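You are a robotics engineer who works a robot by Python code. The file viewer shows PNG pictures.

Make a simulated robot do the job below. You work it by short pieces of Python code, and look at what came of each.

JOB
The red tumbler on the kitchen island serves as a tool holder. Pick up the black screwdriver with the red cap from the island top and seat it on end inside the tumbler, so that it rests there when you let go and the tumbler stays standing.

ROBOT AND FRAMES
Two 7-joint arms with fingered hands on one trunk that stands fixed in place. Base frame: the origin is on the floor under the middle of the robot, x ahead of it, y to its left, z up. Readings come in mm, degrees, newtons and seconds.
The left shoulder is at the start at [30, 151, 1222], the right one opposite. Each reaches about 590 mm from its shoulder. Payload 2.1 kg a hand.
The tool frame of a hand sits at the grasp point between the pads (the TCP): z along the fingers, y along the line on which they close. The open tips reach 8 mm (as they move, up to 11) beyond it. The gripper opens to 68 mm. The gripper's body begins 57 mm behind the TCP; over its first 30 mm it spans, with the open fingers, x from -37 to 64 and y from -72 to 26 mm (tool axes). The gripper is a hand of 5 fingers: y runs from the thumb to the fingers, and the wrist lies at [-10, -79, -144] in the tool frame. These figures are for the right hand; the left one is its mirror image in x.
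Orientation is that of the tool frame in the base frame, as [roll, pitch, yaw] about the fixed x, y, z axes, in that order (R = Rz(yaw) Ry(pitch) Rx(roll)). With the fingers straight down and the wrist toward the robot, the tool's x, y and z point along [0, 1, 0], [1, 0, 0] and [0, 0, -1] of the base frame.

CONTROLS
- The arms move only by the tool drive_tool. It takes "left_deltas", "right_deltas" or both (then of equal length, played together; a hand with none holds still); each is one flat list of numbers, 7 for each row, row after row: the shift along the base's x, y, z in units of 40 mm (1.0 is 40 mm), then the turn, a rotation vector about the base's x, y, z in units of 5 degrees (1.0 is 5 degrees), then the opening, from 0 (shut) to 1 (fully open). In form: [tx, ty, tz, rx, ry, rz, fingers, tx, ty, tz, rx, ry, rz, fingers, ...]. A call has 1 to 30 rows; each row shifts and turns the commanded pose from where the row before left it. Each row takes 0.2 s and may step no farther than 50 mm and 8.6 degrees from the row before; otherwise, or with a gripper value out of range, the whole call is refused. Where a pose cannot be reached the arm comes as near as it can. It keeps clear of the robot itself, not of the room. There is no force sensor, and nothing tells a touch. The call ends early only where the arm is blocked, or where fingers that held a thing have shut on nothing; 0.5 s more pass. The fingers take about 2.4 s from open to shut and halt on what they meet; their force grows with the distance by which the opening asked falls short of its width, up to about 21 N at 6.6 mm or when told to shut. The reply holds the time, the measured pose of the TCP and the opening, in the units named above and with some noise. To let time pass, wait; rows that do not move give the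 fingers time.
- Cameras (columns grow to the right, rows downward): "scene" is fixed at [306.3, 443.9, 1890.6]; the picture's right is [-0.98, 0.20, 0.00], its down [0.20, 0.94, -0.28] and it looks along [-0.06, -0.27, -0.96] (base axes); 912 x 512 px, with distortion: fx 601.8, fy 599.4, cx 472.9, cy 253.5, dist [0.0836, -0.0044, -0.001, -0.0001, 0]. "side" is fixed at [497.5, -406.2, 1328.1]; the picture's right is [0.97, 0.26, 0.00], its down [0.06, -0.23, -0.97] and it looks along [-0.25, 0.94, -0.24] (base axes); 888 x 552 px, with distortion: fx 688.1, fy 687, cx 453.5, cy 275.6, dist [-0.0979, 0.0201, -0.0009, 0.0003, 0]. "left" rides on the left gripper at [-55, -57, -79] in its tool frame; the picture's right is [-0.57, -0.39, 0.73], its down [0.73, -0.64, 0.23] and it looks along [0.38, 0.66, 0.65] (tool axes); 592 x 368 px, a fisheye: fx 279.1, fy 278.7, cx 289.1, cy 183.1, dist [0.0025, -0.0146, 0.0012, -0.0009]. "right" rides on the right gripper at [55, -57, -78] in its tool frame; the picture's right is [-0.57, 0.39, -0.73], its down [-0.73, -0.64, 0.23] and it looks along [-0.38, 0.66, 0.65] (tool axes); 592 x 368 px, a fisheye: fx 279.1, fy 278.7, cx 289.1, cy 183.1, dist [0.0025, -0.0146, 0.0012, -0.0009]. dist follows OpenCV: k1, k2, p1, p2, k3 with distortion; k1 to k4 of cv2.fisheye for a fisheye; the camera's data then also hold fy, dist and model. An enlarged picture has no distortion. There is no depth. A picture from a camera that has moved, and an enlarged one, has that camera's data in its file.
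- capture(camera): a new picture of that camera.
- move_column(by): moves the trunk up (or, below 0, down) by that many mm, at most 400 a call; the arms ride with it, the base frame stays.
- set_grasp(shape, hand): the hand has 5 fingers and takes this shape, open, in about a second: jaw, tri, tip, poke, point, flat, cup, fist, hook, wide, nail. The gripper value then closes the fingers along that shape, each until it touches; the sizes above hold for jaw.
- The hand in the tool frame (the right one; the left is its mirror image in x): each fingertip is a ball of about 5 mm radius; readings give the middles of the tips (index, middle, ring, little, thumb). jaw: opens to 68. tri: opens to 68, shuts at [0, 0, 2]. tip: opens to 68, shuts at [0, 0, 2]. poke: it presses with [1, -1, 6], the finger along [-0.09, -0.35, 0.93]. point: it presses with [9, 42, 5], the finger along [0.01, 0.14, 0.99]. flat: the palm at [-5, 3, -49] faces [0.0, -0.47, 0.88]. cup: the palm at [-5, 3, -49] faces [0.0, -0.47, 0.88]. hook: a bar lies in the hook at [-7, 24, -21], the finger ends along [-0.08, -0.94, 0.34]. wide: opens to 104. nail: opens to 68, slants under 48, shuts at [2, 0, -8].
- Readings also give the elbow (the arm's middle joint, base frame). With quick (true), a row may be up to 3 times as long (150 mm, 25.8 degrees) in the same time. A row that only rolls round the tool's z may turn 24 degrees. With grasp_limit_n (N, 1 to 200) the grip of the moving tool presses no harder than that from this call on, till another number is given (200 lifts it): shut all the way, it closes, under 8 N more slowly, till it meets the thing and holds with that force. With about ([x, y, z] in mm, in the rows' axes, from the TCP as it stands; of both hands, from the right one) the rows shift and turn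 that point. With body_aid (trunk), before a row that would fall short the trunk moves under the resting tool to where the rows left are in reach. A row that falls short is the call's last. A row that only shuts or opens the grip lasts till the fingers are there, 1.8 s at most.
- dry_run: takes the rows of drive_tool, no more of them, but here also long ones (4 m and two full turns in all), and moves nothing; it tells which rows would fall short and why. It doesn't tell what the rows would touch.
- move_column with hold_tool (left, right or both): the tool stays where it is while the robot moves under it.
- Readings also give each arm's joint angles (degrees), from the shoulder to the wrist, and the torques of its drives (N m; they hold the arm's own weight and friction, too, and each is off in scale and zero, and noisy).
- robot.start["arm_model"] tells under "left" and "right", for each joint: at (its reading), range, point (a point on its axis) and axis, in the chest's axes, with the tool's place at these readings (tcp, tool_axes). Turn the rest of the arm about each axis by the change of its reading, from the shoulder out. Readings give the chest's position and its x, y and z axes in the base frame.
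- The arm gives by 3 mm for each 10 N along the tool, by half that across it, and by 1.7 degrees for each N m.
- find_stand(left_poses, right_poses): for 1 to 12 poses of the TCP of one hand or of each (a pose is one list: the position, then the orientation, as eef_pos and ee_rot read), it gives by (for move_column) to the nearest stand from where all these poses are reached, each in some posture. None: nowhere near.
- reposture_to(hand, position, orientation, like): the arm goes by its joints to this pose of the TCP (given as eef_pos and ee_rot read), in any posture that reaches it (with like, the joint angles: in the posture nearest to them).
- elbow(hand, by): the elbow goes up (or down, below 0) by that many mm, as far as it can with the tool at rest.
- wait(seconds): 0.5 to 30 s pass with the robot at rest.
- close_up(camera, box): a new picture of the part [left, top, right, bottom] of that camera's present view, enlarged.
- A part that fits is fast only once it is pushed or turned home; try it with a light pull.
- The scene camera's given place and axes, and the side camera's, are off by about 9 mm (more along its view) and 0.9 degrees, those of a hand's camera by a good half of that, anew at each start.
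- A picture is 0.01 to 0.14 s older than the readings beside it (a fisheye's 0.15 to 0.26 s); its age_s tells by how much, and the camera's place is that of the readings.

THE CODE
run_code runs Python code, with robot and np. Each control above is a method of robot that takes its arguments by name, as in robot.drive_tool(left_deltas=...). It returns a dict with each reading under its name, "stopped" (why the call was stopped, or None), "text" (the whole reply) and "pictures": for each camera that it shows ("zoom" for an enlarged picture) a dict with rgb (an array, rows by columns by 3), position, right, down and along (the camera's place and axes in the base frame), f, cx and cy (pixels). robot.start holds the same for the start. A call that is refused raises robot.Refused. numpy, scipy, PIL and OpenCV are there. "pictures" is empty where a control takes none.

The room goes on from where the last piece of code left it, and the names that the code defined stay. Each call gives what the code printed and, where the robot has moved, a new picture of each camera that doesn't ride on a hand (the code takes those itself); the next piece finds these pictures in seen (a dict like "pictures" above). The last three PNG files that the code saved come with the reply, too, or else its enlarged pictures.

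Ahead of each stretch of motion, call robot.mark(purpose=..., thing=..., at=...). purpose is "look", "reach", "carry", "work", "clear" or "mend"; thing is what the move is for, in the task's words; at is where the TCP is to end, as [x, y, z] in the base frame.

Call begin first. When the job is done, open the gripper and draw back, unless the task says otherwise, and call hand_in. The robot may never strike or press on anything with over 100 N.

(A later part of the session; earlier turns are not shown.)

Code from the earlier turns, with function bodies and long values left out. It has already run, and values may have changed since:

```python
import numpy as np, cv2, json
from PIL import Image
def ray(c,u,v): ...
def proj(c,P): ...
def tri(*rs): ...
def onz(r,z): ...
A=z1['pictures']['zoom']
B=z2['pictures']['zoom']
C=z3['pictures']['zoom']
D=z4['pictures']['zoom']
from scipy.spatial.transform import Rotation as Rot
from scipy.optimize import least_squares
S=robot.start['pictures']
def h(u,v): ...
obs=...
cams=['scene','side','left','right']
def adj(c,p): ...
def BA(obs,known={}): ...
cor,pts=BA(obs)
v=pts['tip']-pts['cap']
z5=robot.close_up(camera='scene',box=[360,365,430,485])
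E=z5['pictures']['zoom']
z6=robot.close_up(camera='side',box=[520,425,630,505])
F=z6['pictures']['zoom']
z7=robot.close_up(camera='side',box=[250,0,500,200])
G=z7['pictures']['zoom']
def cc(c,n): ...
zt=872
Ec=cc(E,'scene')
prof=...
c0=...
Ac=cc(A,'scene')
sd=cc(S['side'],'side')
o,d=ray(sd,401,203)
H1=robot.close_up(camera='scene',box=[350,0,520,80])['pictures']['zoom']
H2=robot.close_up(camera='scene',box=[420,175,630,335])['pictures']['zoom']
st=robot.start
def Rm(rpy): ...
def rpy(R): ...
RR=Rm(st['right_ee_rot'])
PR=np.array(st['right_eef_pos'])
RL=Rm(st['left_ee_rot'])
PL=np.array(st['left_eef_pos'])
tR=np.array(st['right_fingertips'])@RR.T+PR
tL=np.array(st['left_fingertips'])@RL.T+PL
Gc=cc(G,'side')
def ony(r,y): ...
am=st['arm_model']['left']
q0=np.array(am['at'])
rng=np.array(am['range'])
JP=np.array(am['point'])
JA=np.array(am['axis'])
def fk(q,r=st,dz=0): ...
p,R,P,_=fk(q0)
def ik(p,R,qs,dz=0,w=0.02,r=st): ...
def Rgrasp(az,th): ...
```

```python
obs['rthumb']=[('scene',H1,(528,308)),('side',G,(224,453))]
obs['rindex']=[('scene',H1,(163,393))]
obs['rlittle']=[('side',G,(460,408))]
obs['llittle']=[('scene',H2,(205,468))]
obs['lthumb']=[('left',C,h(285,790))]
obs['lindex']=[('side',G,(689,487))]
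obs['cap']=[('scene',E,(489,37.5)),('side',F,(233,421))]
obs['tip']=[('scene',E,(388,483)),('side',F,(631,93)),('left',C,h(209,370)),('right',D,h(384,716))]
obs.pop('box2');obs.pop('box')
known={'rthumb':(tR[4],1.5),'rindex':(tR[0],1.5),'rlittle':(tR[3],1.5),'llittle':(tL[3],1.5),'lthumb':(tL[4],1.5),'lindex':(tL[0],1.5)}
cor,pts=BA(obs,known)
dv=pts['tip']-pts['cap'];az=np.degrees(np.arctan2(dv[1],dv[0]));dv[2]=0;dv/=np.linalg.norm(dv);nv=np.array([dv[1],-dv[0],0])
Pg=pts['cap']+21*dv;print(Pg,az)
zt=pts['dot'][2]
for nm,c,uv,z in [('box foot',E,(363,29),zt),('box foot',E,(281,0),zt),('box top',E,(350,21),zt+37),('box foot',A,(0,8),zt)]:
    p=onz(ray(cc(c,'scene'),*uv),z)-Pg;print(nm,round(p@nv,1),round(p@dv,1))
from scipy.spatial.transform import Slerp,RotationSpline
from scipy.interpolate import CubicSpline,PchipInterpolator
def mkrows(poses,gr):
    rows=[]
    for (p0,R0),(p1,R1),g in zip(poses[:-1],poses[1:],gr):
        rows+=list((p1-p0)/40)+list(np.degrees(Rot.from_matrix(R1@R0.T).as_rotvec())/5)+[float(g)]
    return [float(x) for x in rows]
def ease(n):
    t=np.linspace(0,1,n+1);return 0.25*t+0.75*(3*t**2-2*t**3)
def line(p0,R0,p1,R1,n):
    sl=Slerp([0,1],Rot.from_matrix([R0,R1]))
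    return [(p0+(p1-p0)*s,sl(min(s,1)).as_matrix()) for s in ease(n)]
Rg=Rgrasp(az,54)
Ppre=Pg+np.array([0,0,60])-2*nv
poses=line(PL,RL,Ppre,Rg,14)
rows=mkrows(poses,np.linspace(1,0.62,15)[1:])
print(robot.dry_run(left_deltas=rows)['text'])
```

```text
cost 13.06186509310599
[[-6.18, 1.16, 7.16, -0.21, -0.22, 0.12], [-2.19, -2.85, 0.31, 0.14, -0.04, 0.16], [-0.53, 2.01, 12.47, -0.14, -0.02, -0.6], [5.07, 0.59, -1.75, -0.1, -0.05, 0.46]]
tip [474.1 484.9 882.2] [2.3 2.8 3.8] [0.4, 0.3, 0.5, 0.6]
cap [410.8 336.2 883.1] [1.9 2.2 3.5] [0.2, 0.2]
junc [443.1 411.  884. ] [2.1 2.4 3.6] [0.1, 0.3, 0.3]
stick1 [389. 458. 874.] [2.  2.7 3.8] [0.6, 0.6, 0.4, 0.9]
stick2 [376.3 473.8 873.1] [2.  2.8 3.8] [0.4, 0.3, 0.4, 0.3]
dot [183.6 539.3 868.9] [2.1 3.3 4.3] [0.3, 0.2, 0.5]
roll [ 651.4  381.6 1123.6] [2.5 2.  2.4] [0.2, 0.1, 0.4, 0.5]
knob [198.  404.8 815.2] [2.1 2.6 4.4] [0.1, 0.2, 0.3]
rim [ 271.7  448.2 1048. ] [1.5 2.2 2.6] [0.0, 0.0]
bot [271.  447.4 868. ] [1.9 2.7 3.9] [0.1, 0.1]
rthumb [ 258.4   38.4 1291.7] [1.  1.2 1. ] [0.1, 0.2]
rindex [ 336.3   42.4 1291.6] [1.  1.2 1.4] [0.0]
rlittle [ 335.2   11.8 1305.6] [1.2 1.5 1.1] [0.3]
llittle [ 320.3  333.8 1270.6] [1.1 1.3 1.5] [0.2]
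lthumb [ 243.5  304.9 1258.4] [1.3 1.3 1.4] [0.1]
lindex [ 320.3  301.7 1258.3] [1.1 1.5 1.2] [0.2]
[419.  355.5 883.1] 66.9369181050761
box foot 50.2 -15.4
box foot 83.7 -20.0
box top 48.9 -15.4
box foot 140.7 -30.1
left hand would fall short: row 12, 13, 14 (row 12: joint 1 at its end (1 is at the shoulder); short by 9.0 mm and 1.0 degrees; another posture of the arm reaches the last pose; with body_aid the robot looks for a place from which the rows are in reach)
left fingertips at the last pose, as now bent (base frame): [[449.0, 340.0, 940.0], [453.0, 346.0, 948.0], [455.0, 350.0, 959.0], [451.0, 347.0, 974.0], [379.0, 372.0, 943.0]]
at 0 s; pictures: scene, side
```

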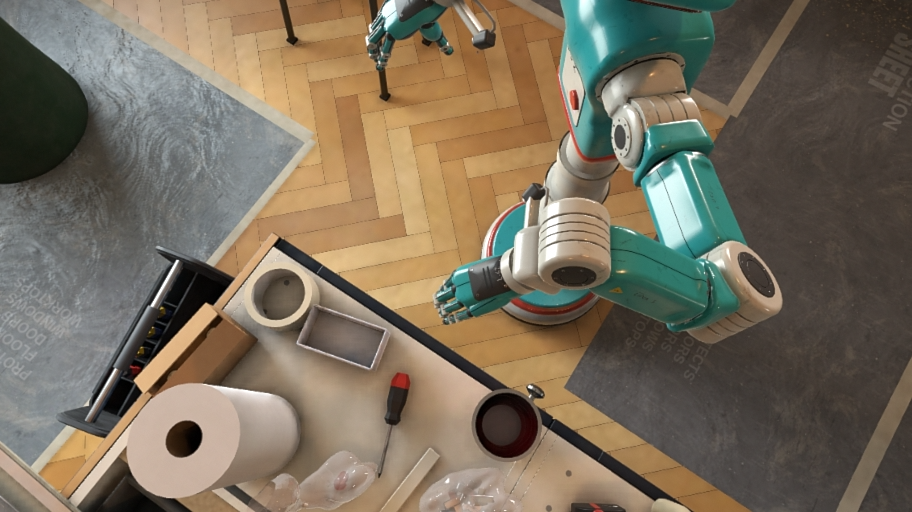

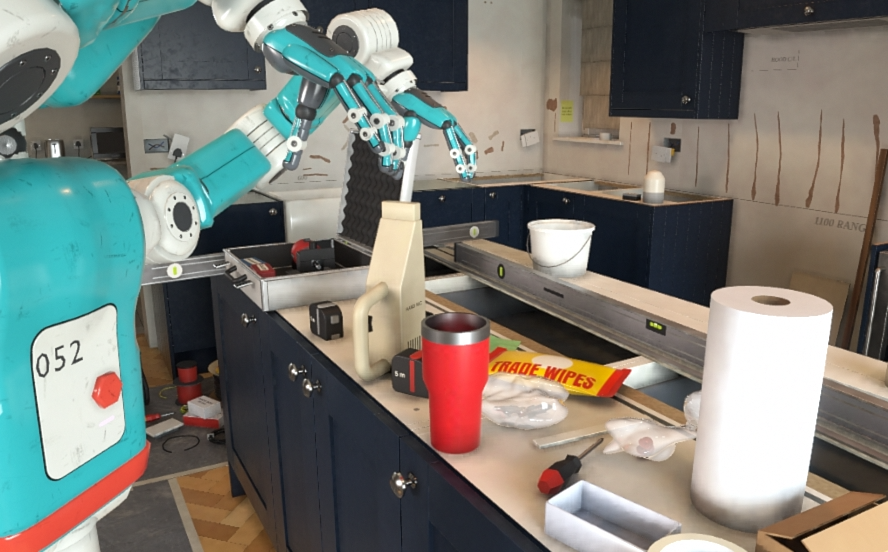

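```python
T=pts['rim'].copy()
def segdist_tumbler(a,b):
    m=1e9
    for s in np.linspace(0,1,21):
        p=a+(b-a)*s
        r=max(np.hypot(*(p[:2]-T[:2]))-47,0);z=max(p[2]-T[2],0);m=min(m,np.hypot(r,z))
    return round(m)
Ppre=Pg+np.array([0,0,70])-10*dv
for qs in ([20,40,-15,75,-10,-35,-8],[15,30,0,75,-25,-35,0],[10,20,15,75,-35,-35,0],[30,50,-30,75,10,-35,-8]):
    qp,e=ik(Ppre,Rg,np.array(qs,float));print(qp,e,fk(qp)[2][[3,5]].ravel())
qp,e=ik(Ppre,Rg,np.array([20,40,-15,75,-10,-35,-8.]))
for s in np.linspace(0,1,11):
    p,R,P,_=fk(q0+(qp-q0)*s)
    print(p,rpy(R),P[3],P[5],segdist_tumbler(P[3],P[5]),segdist_tumbler(P[5],p),segdist_tumbler(p+R@[0,-40,0],p+R@[30,0,-50]))
```

```text
[ 17.8  41.9 -17.8  84.5  -2.7 -41.9 -10.9] 0.0037691264030982573 [  97.4  291.2 1067.   298.8  275.7 1045.7]
[ 16.7  38.9 -13.5  84.5  -2.4 -41.7 -15.9] 0.009846040170185304 [  96.4  283.7 1060.1  298.8  275.7 1045.7]
[ 15.5  34.   -6.9  84.5  -1.9 -41.5 -24.1] 0.014271635494676608 [  95.8  270.7 1050.   298.8  275.7 1045.6]
[ 21.1  47.6 -27.5  84.5  -3.2 -42.2  -1.1] 0.006512438013819295 [ 101.   304.5 1081.9  298.8  275.7 1045.7]
[ 278.2  303.9 1260.8] [179.9  -0.1  90. ] [  41.9  361.6 1284.5] [ 198.6  313.6 1404.5] 309 234 236
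[ 301.   337.3 1236.5] [176.1  -1.7  93.6] [  46.4  366.9 1260.8] [ 211.9  337.7 1374.9] 286 200 197
[ 319.8  367.8 1207.2] [173.3  -4.4  96.6] [  51.3  369.4 1236.6] [ 225.   356.4 1341.2] 261 166 159
[ 335.   393.3 1173.9] [171.5  -8.3  98.8] [  56.6  369.1 1212.4] [ 237.7  369.2 1304.4] 232 131 121
[ 347.4  412.3 1138.1] [170.3 -13.2  99.8] [  62.3  365.9 1188.4] [ 249.9  375.5 1265.5] 201 97 84
[ 358.2  423.6 1101.6] [169.9 -19.   99.4] [  68.1  359.8 1164.9] [ 261.4  375.  1225.5] 169 69 48
[ 368.2  426.6 1065.7] [170.  -25.5  97.3] [  74.1  351.  1142.4] [ 271.9  367.7 1185.5] 137 53 19
[ 378.6  420.7 1032. ] [170.9 -32.5  93.3] [  80.2  339.6 1121. ] [ 281.2  353.7 1146.5] 108 48 25
[ 389.8  405.4 1001.5] [172.7 -39.8  87.1] [  86.1  325.7 1101.2] [ 289.   333.4 1109.7] 92 57 40
[402.1 380.7 974.9] [175.5 -47.   78.5] [  91.9  309.5 1083.1] [ 294.9  307.1 1075.8] 98 83 61
[415.1 346.3 953.1] [180.  -54.   66.9] [  97.4  291.2 1067. ] [ 298.8  275.7 1045.7] 123 115 90
at 0 s; pictures: none, as the robot has not moved
```

```python
sl=Slerp([0,1],Rot.from_matrix([RL,Rg]))
for f in (0.4,0.55,0.7):
    Pm=PL+(Ppre-PL)*f;Rmid=sl(f).as_matrix()
    qm,e=ik(Pm,Rmid,np.array([15,55,0,100,30,-70,0.]),w=0.05);print(f,Pm,qm,e)
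    for s in np.linspace(0,1,6):
        p,R,P,_=fk(q0+(qm-q0)*s)
        print('  ',p,rpy(R),P[3],segdist_tumbler(P[3],P[5]),segdist_tumbler(P[5],p),segdist_tumbler(p+R@[0,-40,0],p+R@[30,0,-50]))
```

```text
0.4 [ 335.9  322.  1136.6] [ 27.2  64.5   5.  117.6  51.7 -92.6   2.2] 0.038108569125432604
   [ 278.2  303.9 1260.8] [179.9  -0.1  90. ] [  41.9  361.6 1284.5] 309 234 236
   [ 285.8  325.1 1230.8] [179.5  -4.   90.1] [  46.   367.8 1255.8] 283 198 199
   [ 295.   337.2 1201.6] [179.3  -8.1  89.1] [  53.2  369.7 1227.1] 257 167 166
   [ 306.5  340.4 1175. ] [179.  -12.4  87.2] [  63.4  367.1 1199.3] 231 143 139
   [ 320.3  335.1 1152.8] [178.3 -16.8  84.7] [  76.2  360.3 1173.2] 207 129 121
   [ 335.9  322.  1136.6] [177.1 -21.5  81.9] [  91.2  349.3 1149.5] 187 130 115
0.55 [ 355.7  328.1 1090.8] [ 19.1  61.1   0.7 116.2  39.  -81.1  -2.5] 0.020307289315199484
   [ 278.2  303.9 1260.8] [179.9  -0.1  90. ] [  41.9  361.6 1284.5] 309 234 236
   [ 293.7  330.9 1221.9] [179.   -5.2  90.3] [  47.6  368.2 1252.4] 279 188 188
   [ 308.3  346.9 1182.9] [178.6 -10.8  89.2] [  54.9  369.5 1219.9] 247 148 144
   [ 323.2  351.6 1146.4] [178.2 -16.8  86.7] [  63.7  365.6 1188. ] 216 116 108
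   [ 339.   345.2 1114.9] [177.8 -23.1  83.1] [  73.6  356.5 1157.3] 190 101 85
   [ 355.7  328.1 1090.7] [176.8 -29.7  78.8] [  84.4  342.4 1128.8] 172 108 84
0.7 [ 375.5  334.2 1044.9] [ 15.8  56.4  -6.3 110.5  25.6 -69.2  -6.4] 0.009630170830385445
   [ 278.2  303.9 1260.8] [179.9  -0.1  90. ] [  41.9  361.6 1284.5] 309 234 236
   [ 301.8  339.7 1214.4] [178.   -5.8  91.4] [  48.9  368.6 1248.2] 274 179 177
   [ 321.5  362.  1165.4] [177.1 -12.7  90.7] [  56.8  369.  1211.3] 235 129 122
   [ 339.4  368.8 1118.1] [176.9 -20.5  87.7] [  65.3  362.8 1174.9] 196 91 76
   [ 357.2  359.5 1076.8] [176.9 -28.9  82.5] [  74.   350.2 1140.3] 164 81 55
   [ 375.5  334.2 1044.9] [177.1 -37.8  75.5] [  82.8  331.5 1108.4] 150 105 75
at 0 s; pictures: none, as the robot has not moved
```

```python
robot.mark(purpose='reach',thing='black screwdriver with the red cap',at=[float(x) for x in Pg])
r=robot.set_grasp(shape='tri',hand='left')
r=robot.reposture_to(hand='left',position=[float(x) for x in Pm],orientation=[float(x) for x in rpy(Rmid)],like=[float(x) for x in qm])
print(r['text'])
r1=r
L1=robot.capture(camera='left')['pictures']['left']
def up(c,name,k=2):
    Image.fromarray(c['rgb']).resize((c['rgb'].shape[1]*k,c['rgb'].shape[0]*k),Image.LANCZOS).save(name)
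up(L1,'L1.png')
print(proj(cc(L1,'left'),[pts['cap'],pts['tip'],pts['stick1'],pts['stick2']]))
```

```text
clock: 2.8
left_eef_pos: [377.1, 335.3, 1043.3]
left_ee_rot: [177.3, -37.6, 75.2]
left_gripper_width: 64.5
left_shape: tri
left_fingertips: [[-5.7, 38.7, 2.1], [6.4, 39.4, 3.2], [16.3, -5.2, -36.4], [23.3, -4.9, -39.2], [-0.5, -39.5, 0.4]]
left_joint angles: [15.1, 56.7, -5.9, 111.2, 25.8, -69.3, -6.2]
left_joint torques: [3.81, 4.63, 2.56, 0.8, -0.07, 0.11, -0.02]
left_elbow: [79.3, 332.5, 1111.2]
right_eef_pos: [298.0, 38.9, 1293.5]
right_ee_rot: [-180.0, 0.2, 89.9]
right_gripper_width: 67.7
right_shape: jaw
right_fingertips: [[3.9, 38.0, 1.7], [-6.8, 38.3, 3.2], [-17.9, 39.6, -0.5], [-27.1, 35.9, -12.3], [0.2, -39.2, 1.1]]
right_joint angles: [133.1, 9.8, -79.2, 89.5, -86.5, 101.4, -99.6]
right_joint torques: [3.9, 0.87, 2.02, -2.19, -0.17, -0.05, -0.07]
right_elbow: [193.4, -164.6, 1371.2]
trunk travel left (down, up): [-462.0, 442.0]
chest position: [13.5, 2.0, 1223.4]
chest axes: [[0.999, -0.0001, -0.0458], [0.0, 1.0, -0.0019], [0.0458, 0.0018, 0.999]]
[[485.1 143. ]
 [409.  247.8]
 [472.8 273.9]
 [476.5 292.4]]
at 3 s; pictures: scene, side, L1.png
```

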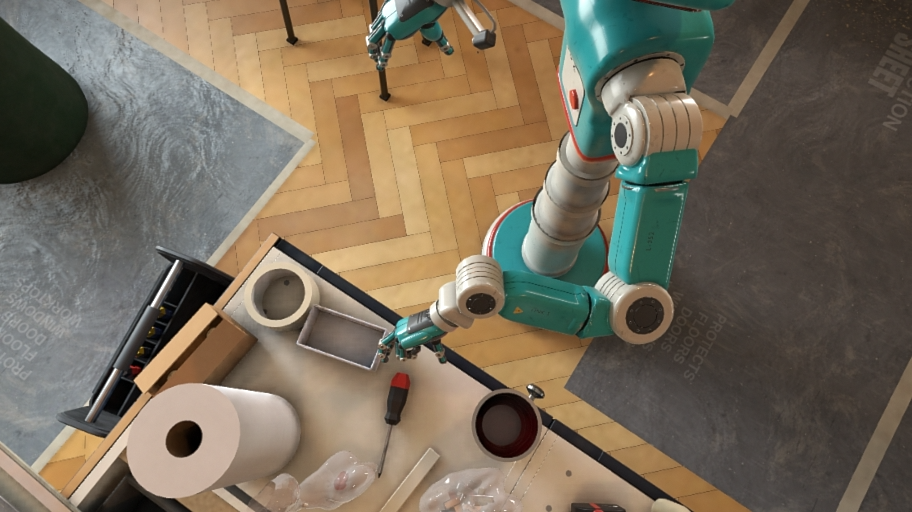

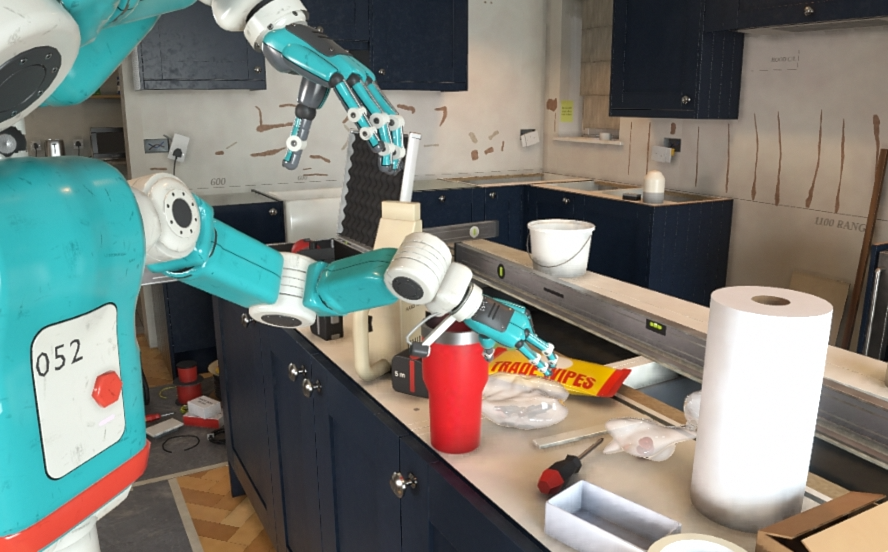

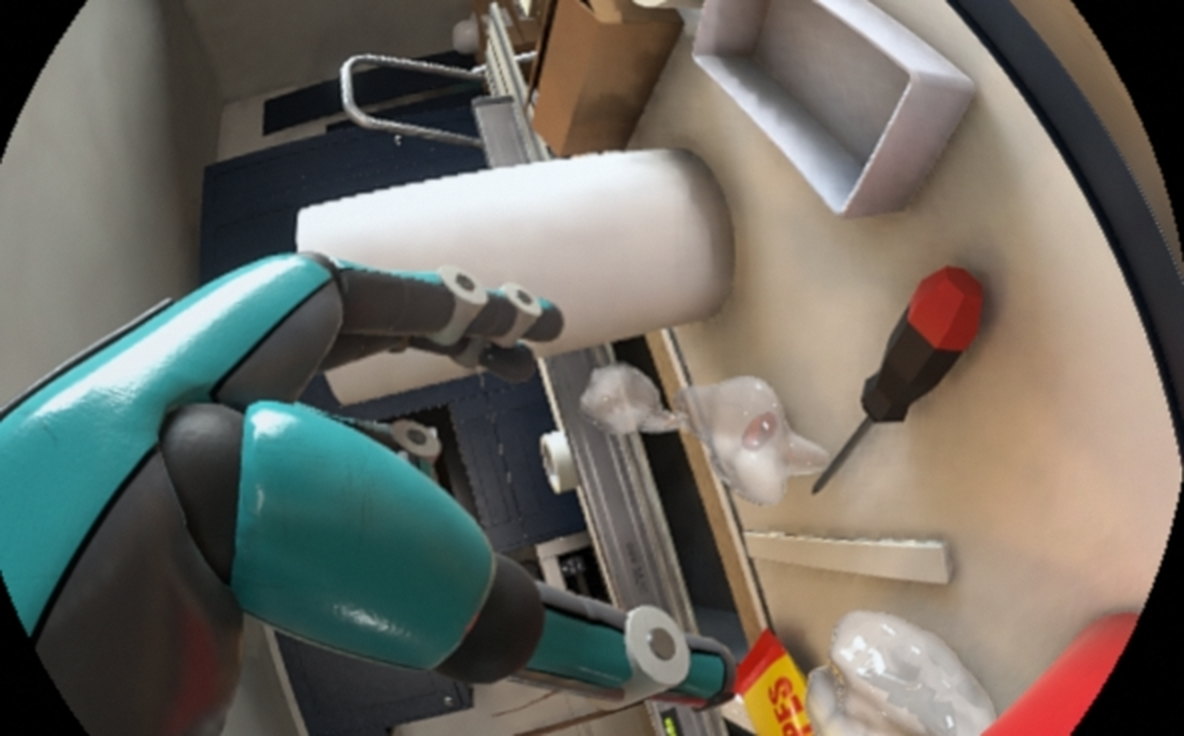

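```python
def pose(r): return np.array(r['left_eef_pos']),Rm(r['left_ee_rot'])
def tips(r):
    p,R=pose(r);return np.array(r['left_fingertips'])@R.T+p
def zoom(cam,box): return robot.close_up(camera=cam,box=[int(b) for b in box])['pictures']['zoom']
def draw(c,cn,P,name,k=1):
    im=cv2.resize(c['rgb'],None,fx=k,fy=k,interpolation=cv2.INTER_CUBIC).copy()
    uv=proj(cc(c,cn),P)
    for u,v in uv:
        if abs(u)<5000 and abs(v)<5000: cv2.circle(im,(int(round((u+.5)*k-.5)),int(round((v+.5)*k-.5))),2,(0,255,0),-1)
    Image.fromarray(im).save(name);print(name,((uv+.5)*k-.5).round().tolist())
L1z=zoom('left',[390,120,510,305]);S1z=zoom('scene',[360,290,480,400]);D1z=zoom('side',[400,280,570,390])
draw(L1z,'left',[pts['cap'],pts['tip'],pts['stick1'],pts['stick2']],'a.png',2)
draw(S1z,'scene',tips(r1),'b.png',2);draw(D1z,'side',list(tips(r1))+[L1z['position']],'c.png',2)
```

```text
a.png [[723.0, 159.0], [224.0, 708.0], [667.0, 900.0], [722.0, 1025.0]]
b.png [[599.0, 595.0], [581.0, 660.0], [880.0, 544.0], [873.0, 565.0], [1120.0, 658.0]]
c.png [[1526.0, 918.0], [1568.0, 836.0], [1148.0, 512.0], [1165.0, 449.0], [930.0, 770.0], [375.0, 754.0]]
at 3 s; pictures: a.png, b.png, c.png
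```

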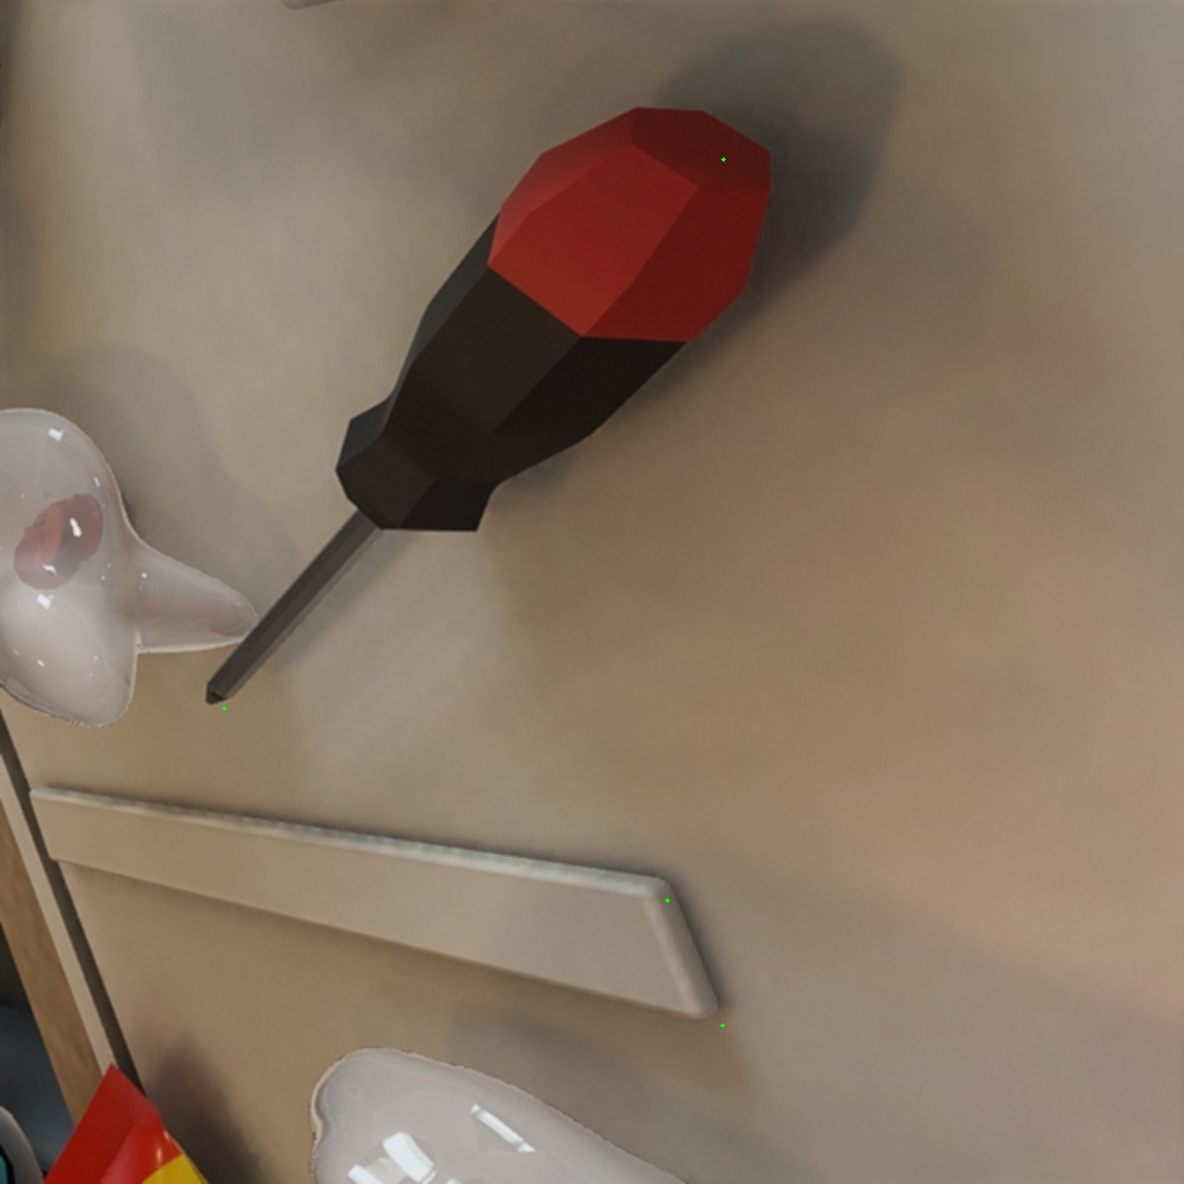

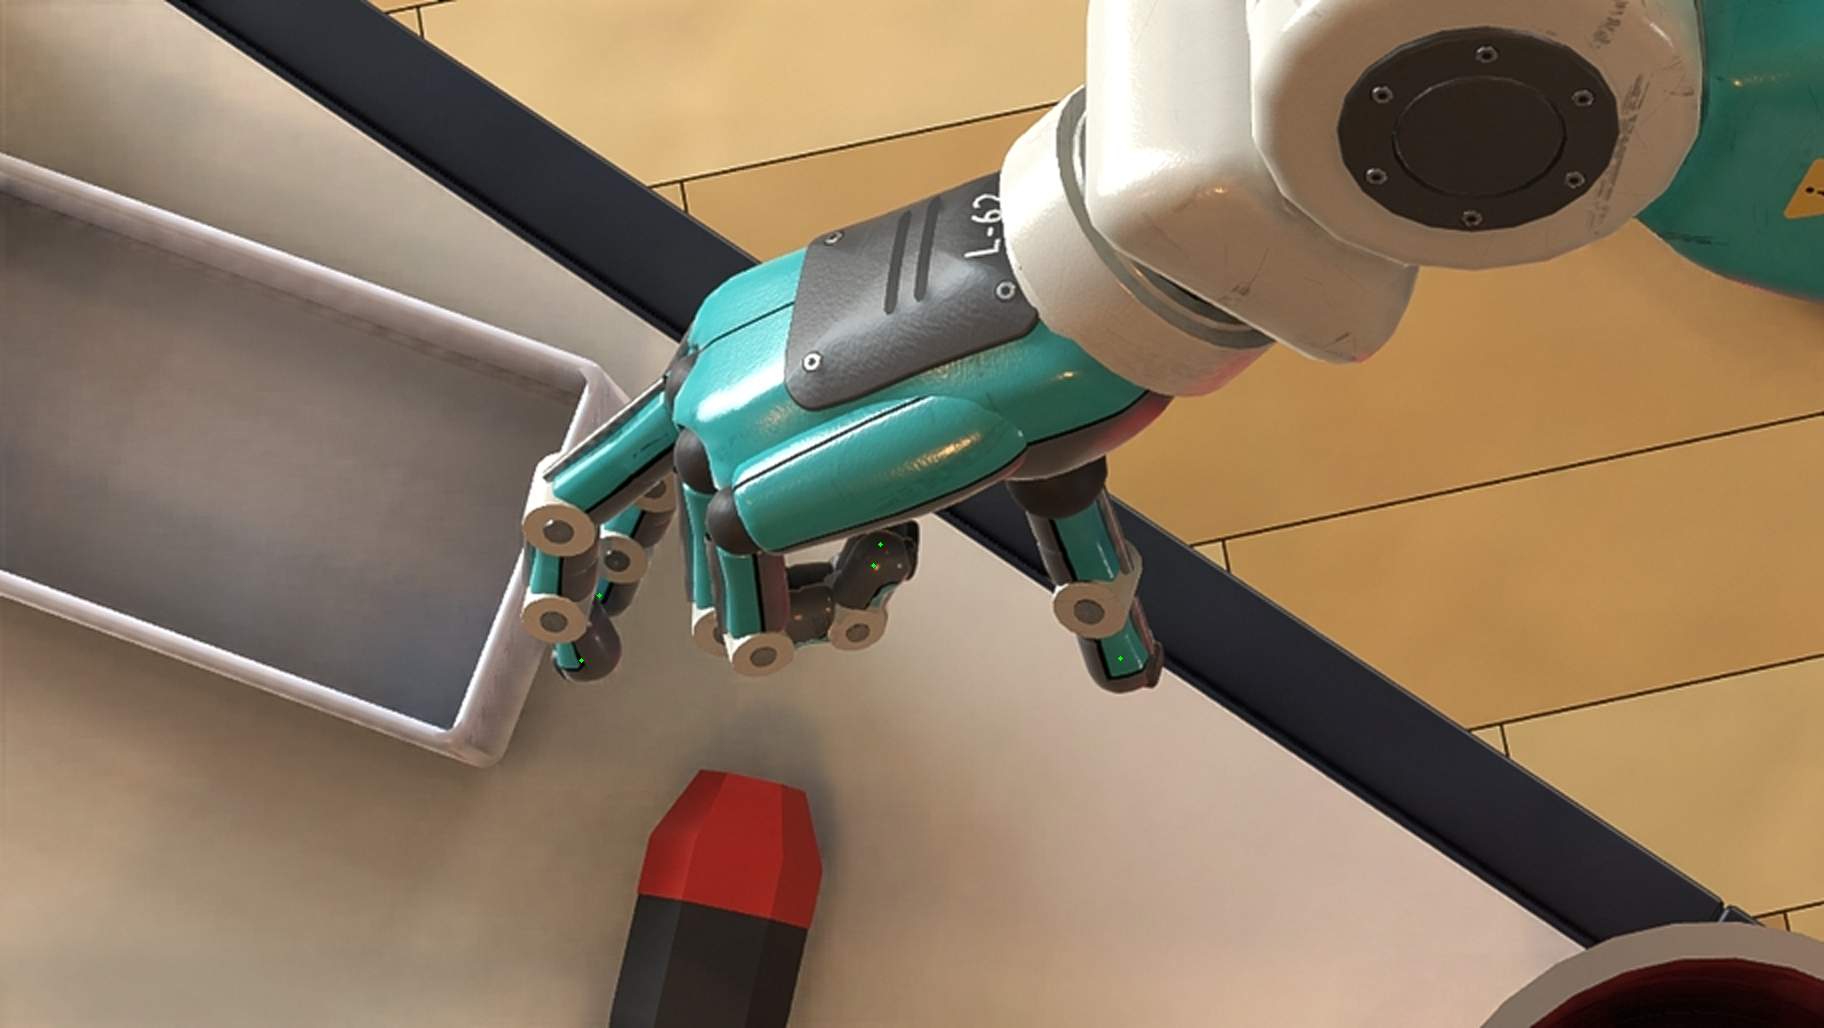

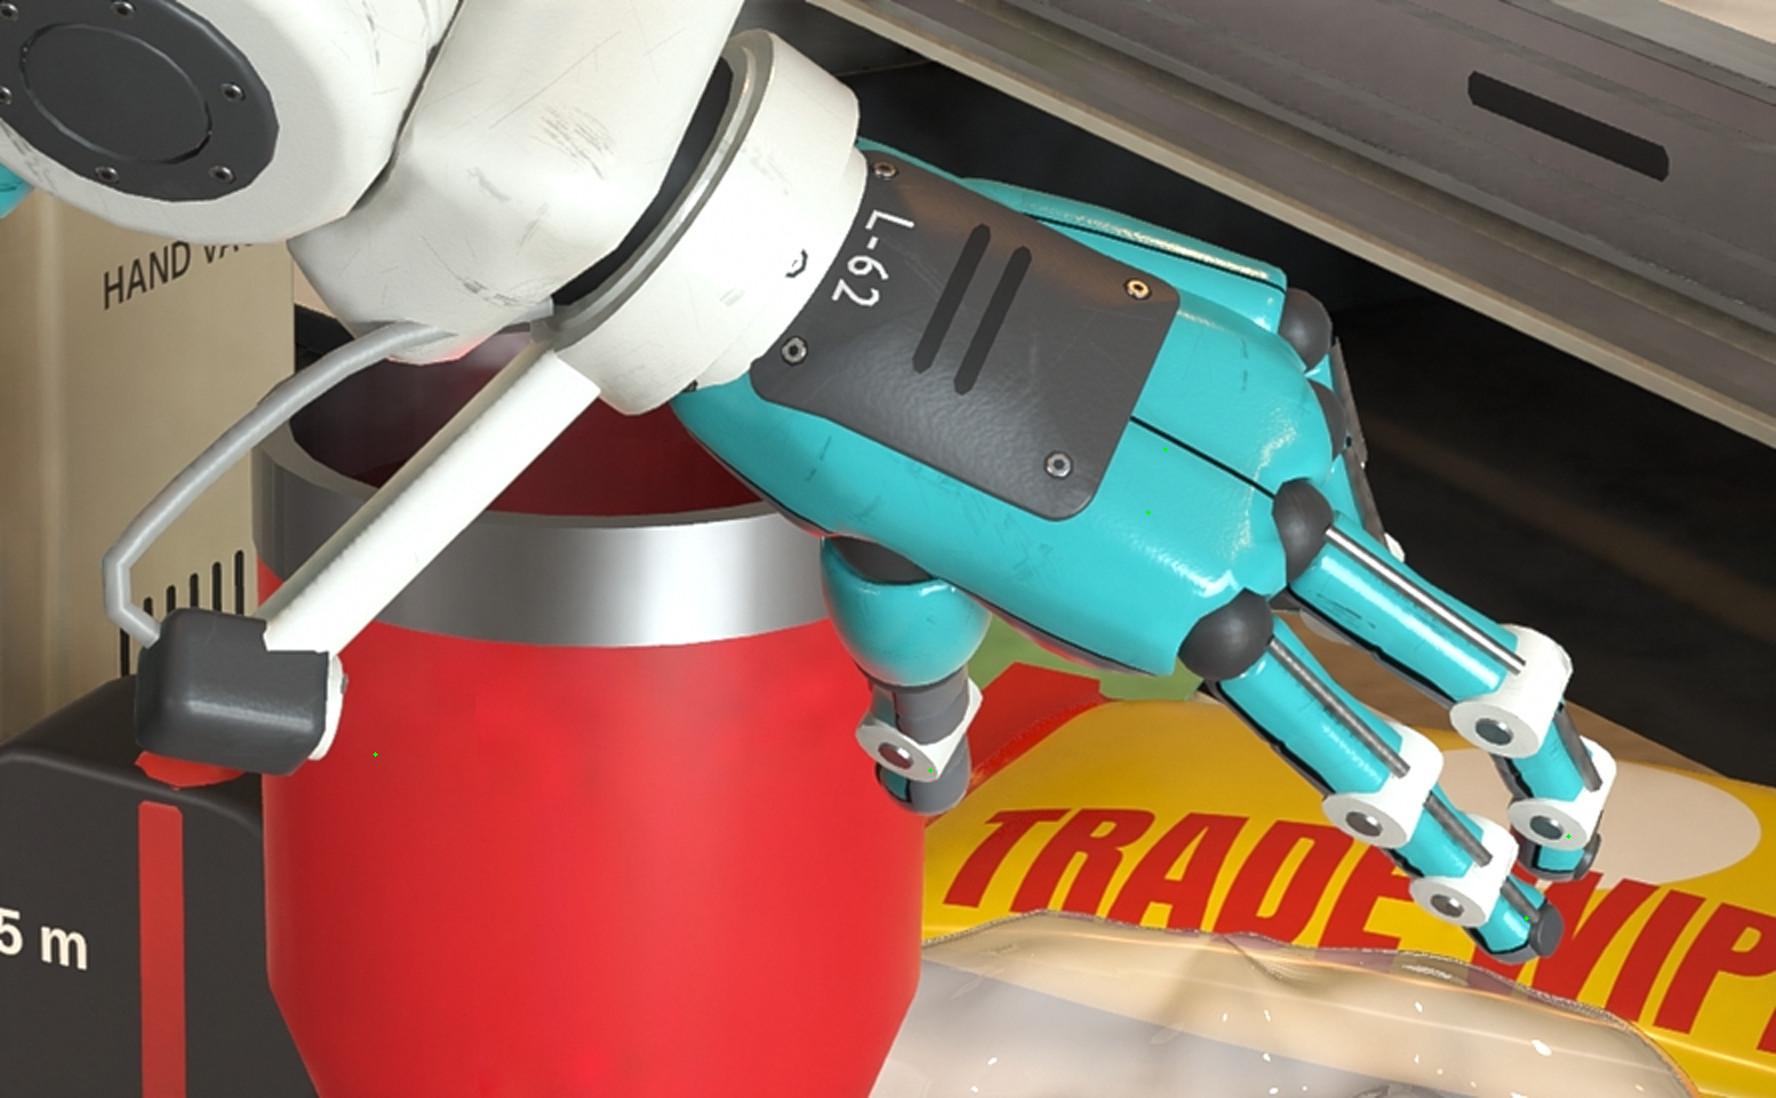

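```python
t1=tips(r1)
obs['cap'].append(('left',L1z,h(702,149)));obs['tip'].append(('left',L1z,h(208,703)))
obs['stick1'].append(('left',L1z,h(660,886)));obs['stick2'].append(('left',L1z,h(708,1014)))
obs['i1']=[('scene',S1z,h(604,592)),('side',D1z,h(1521,924))];known['i1']=(t1[0],1)
obs['m1']=[('scene',S1z,h(587,653)),('side',D1z,h(1557,843))];known['m1']=(t1[1],1)
obs['t1']=[('scene',S1z,h(1122,660)),('side',D1z,h(925,772))];known['t1']=(t1[4],1)
obs['hexTR']=[('scene',S1z,h(681,899)),('side',F,(324,308)),('left',L1z,h(488,266))]
obs['hexTL']=[('scene',S1z,h(773,919)),('side',F,(255,294)),('left',L1z,h(581,336))]
obs['hexR']=[('scene',S1z,h(638,892)),('side',F,(368,383))]
obs['hexL']=[('scene',S1z,h(811,929)),('left',L1z,h(691,341))]
cor,pts=BA(obs,known)
dv=pts['tip']-pts['cap'];az=np.degrees(np.arctan2(dv[1],dv[0]));dv[2]=0;dv/=np.linalg.norm(dv);nv=np.array([dv[1],-dv[0],0])
Pg=pts['cap']+21*dv;print(Pg,az)
p1,R1=pose(r1)
print('cam body',R1.T@(ony(ray(cc(D1z,'side'),*h(235,690)),L1z['position'][1]-10)-p1))
for n,a,b in [('mpip',(556,500),(1520,685)),('mdip',(556,605),(1565,790)),('lk',(737,520),(1292,328))]:
    print(n,R1.T@(tri(ray(cc(S1z,'scene'),*h(*a)),ray(cc(D1z,'side'),*h(*b)))[0]-p1))
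def ontool(r,p,R,ax,val):
    o,d=r;o=R.T@(o-p);d=R.T@d;return o+d*(val-o[ax])/d[ax]
print('little pip',ontool(ray(cc(S1z,'scene'),*h(762,655)),p1,R1,0,35))
print('idip disc',ontool(ray(cc(D1z,'side'),*h(1446,904)),p1,R1,1,37),'ipip disc',ontool(ray(cc(D1z,'side'),*h(1364,823)),p1,R1,1,33))
Rg=Rgrasp(az,54)
Ppre=Pg+np.array([0,0,28])
poses=line(p1,R1,Ppre,Rg,8)
rows=mkrows(poses,np.linspace(1,0.64,9)[1:])
print(robot.dry_run(left_deltas=rows+mkrows(line(Ppre,Rg,Pg,Rg,2),[.64,.64]))['text'])
```

```text
cost 18.41228866682794
[[-5.57, 1.98, 7.51, -0.16, -0.31, 0.28], [-2.78, -3.1, 0.46, 0.14, 0.05, 0.02], [0.4, 3.67, 11.64, 0.23, -0.19, -0.57], [5.84, 0.4, -1.27, -0.07, 0.01, 0.51]]
tip [475.4 483.7 884.2] [1.1 1.3 1.3] [0.1, 0.5, 0.4, 0.9, 1.1]
cap [412.  335.6 884.1] [1.  1.1 1.3] [0.1, 0.1, 0.0]
junc [444.3 410.3 885.1] [1.  1.2 1.4] [0.1, 0.5, 0.5]
stick1 [390.4 457.3 874.6] [1.  1.3 1.4] [0.6, 0.8, 0.4, 1.0, 0.8]
stick2 [377.8 473.  874.1] [1.  1.3 1.3] [0.4, 0.3, 0.4, 0.2, 0.1]
dot [185.5 538.9 869.4] [1.2 1.6 2. ] [0.3, 0.2, 0.5]
roll [ 651.8  380.5 1125. ] [1.2 1.2 1.2] [0.2, 0.1, 0.6, 0.5]
knob [199.7 404.7 815.7] [1.2 1.4 1.9] [0.3, 0.2, 0.4]
rim [ 272.8  448.  1048.4] [0.9 1.2 1.3] [0.1, 0.1]
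bot [272.6 447.  868.7] [1.1 1.4 1.6] [0.1, 0.1]
rthumb [ 258.3   38.6 1291.6] [0.9 1.1 1. ] [0.2, 0.2]
rindex [ 336.1   42.4 1291.6] [1.  1.2 1.4] [0.1]
rlittle [ 335.1   11.8 1305.7] [1.1 1.5 1. ] [0.3]
llittle [ 320.7  333.8 1270.6] [1.  1.  1.5] [0.1]
lthumb [ 242.4  305.  1258.3] [1.1 1.2 1.4] [0.3]
lindex [ 320.5  301.8 1258.5] [1.  1.5 0.9] [0.2]
i1 [ 413.6  320.7 1039.6] [0.7 0.7 0.7] [0.3, 0.2]
m1 [ 416.6  330.1 1046.1] [0.7 0.8 0.7] [0.5, 0.2]
t1 [ 339.6  346.4 1041.2] [0.7 0.7 0.8] [0.3, 0.1]
hexTR [426.1 354.2 898.7] [1.  1.1 1.2] [0.3, 0.3, 0.0]
hexTL [412.2 360.4 896.1] [1.  1.1 1.3] [0.5, 0.2, 0.3]
hexR [434.7 350.4 886.8] [1.  1.2 1.4] [0.1, 0.1]
hexL [407.1 362.4 881.9] [1.2 1.1 2.1] [0.1, 0.1]
[420.3 354.9 884.1] 66.81007321606411
cam body [-60.6 -64.8 -95.7]
mpip [  5.9  43.4 -29.3]
mdip [ 6.2 43.4 -8.2]
lk [ 32.   13.7 -54.9]
little pip [ 35.    9.9 -31.8]
idip disc [-14.   37.  -13.6] ipip disc [-16.2  33.  -31.7]
every row is in reach
left fingertips at the last pose, as now bent (base frame): [[453.0, 337.0, 880.0], [457.0, 344.0, 889.0], [406.0, 338.0, 920.0], [406.0, 339.0, 929.0], [383.0, 370.0, 885.0]]
at 3 s; pictures: scene, side
```

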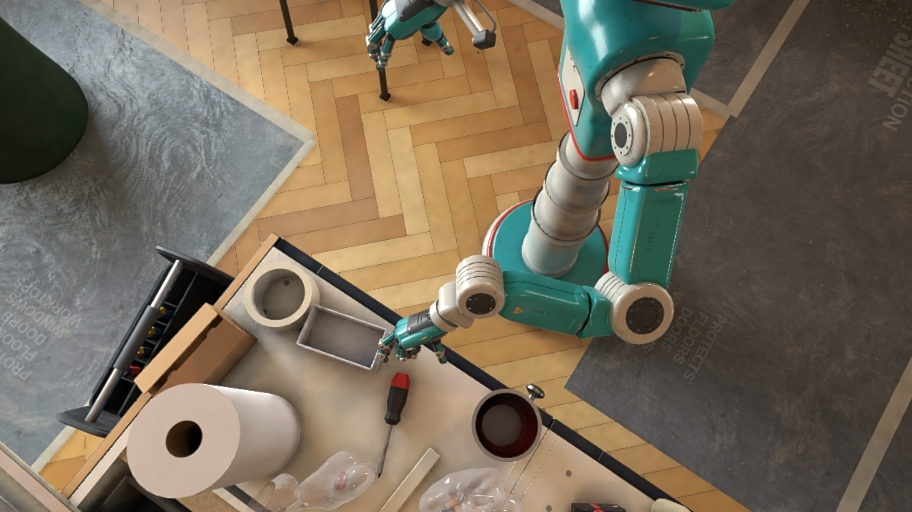

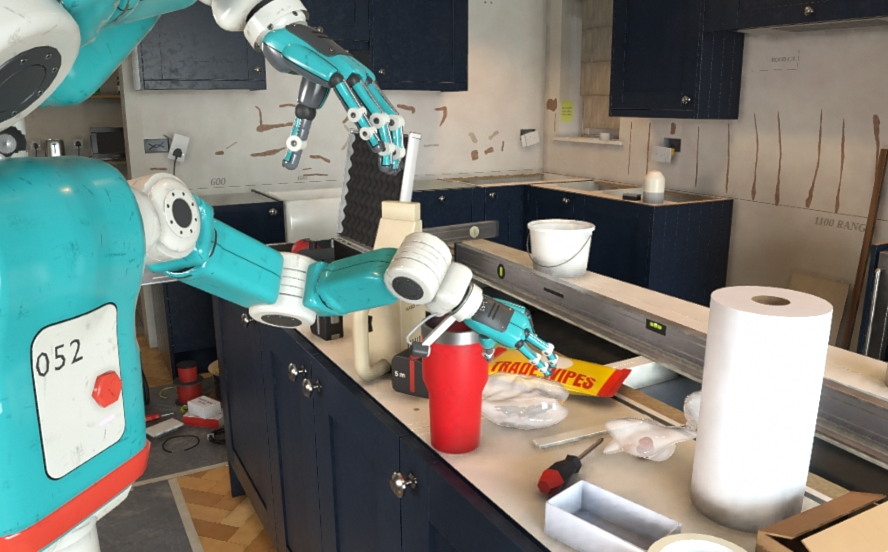

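```python
def sm(x): x=np.clip(x,0,1);return 3*x*x-2*x**3
Rg=Rgrasp(az,60)
Pe=Pg+np.array([0,0,1.0])
off=p1-Pe;n0=off@nv
sl=Slerp([0,1],Rot.from_matrix([R1,Rg]))
ss=ease(11)
poses=[(Pe+(off-n0*nv)*(1-s)+n0*nv*(1-min(s/0.8,1))**2,sl(1-(1-min(s/0.95,1))**1.5).as_matrix()) for s in ss]
gr=[1-0.35*min((i+1)/6,1) for i in range(11)]
rows=mkrows(poses,gr)
d=robot.dry_run(left_deltas=rows)['text'];print(d)
if d.startswith('every row'):
    robot.mark(purpose='reach',thing='black screwdriver with the red cap',at=[float(x) for x in Pg])
    r2=robot.drive_tool(left_deltas=rows);print(r2['text']);print(Pe,rpy(Rg))
    L2=robot.capture(camera='left')['pictures']['left'];up(L2,'a.png')
    S2z=zoom('scene',[355,335,465,430]);D2z=zoom('side',[450,410,620,520])
    draw(S2z,'scene',list(tips(r2))+[pts['hexTL'],pts['hexTR']],'b.png',2);draw(D2z,'side',list(tips(r2))+[pts['cap'],pts['tip']],'c.png',2)
```

```text
every row is in reach
left fingertips at the last pose, as now bent (base frame): [[453.0, 338.0, 881.0], [457.0, 344.0, 890.0], [405.0, 335.0, 919.0], [404.0, 335.0, 927.0], [383.0, 370.0, 886.0]]
clock: 6.0
left_eef_pos: [419.5, 353.0, 887.0]
left_ee_rot: [179.6, -60.1, 67.3]
left_gripper_width: 43.8
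left_shape: tri
left_fingertips: [[-6.9, 26.8, 3.4], [6.8, 26.5, 1.6], [17.4, -5.2, -37.0], [23.4, -4.9, -39.4], [-0.5, -27.7, 2.2]]
left_joint angles: [18.6, 28.7, -13.9, 61.0, -35.0, -23.0, 4.3]
left_joint torques: [3.9, 3.16, 1.44, 1.74, -0.12, 0.01, -0.06]
left_elbow: [107.6, 247.9, 1040.2]
right_eef_pos: [298.2, 38.8, 1293.4]
right_ee_rot: [-180.0, 0.2, 89.9]
right_gripper_width: 67.7
right_shape: jaw
right_fingertips: [[3.9, 38.0, 1.7], [-6.8, 38.3, 3.2], [-17.9, 39.6, -0.5], [-27.1, 35.9, -12.3], [0.2, -39.2, 1.1]]
right_joint angles: [133.2, 9.7, -79.2, 89.4, -86.4, 101.5, -99.6]
right_joint torques: [4.26, 0.92, 2.19, -1.75, -0.16, -0.03, -0.01]
right_elbow: [190.6, -164.0, 1371.3]
left joints allow a turn about the tool's z of: [80.0, 0.0]
trunk travel left (down, up): [-462.0, 442.0]
chest position: [13.7, 1.5, 1223.3]
chest axes: [[0.9989, -0.0001, -0.046], [0.0, 1.0, -0.0015], [0.046, 0.0015, 0.9989]]
[420.3 354.9 885.1] [180.  -60.   66.8]
b.png [[639.0, 509.0], [621.0, 538.0], [849.0, 374.0], [841.0, 376.0], [985.0, 592.0], [855.0, 579.0], [754.0, 556.0]]
c.png [[1231.0, 805.0], [1253.0, 694.0], [922.0, 500.0], [930.0, 451.0], [865.0, 615.0], [968.0, 763.0], [1546.0, 281.0]]
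at 6 s; pictures: scene, side, a.png, b.png, c.png
```

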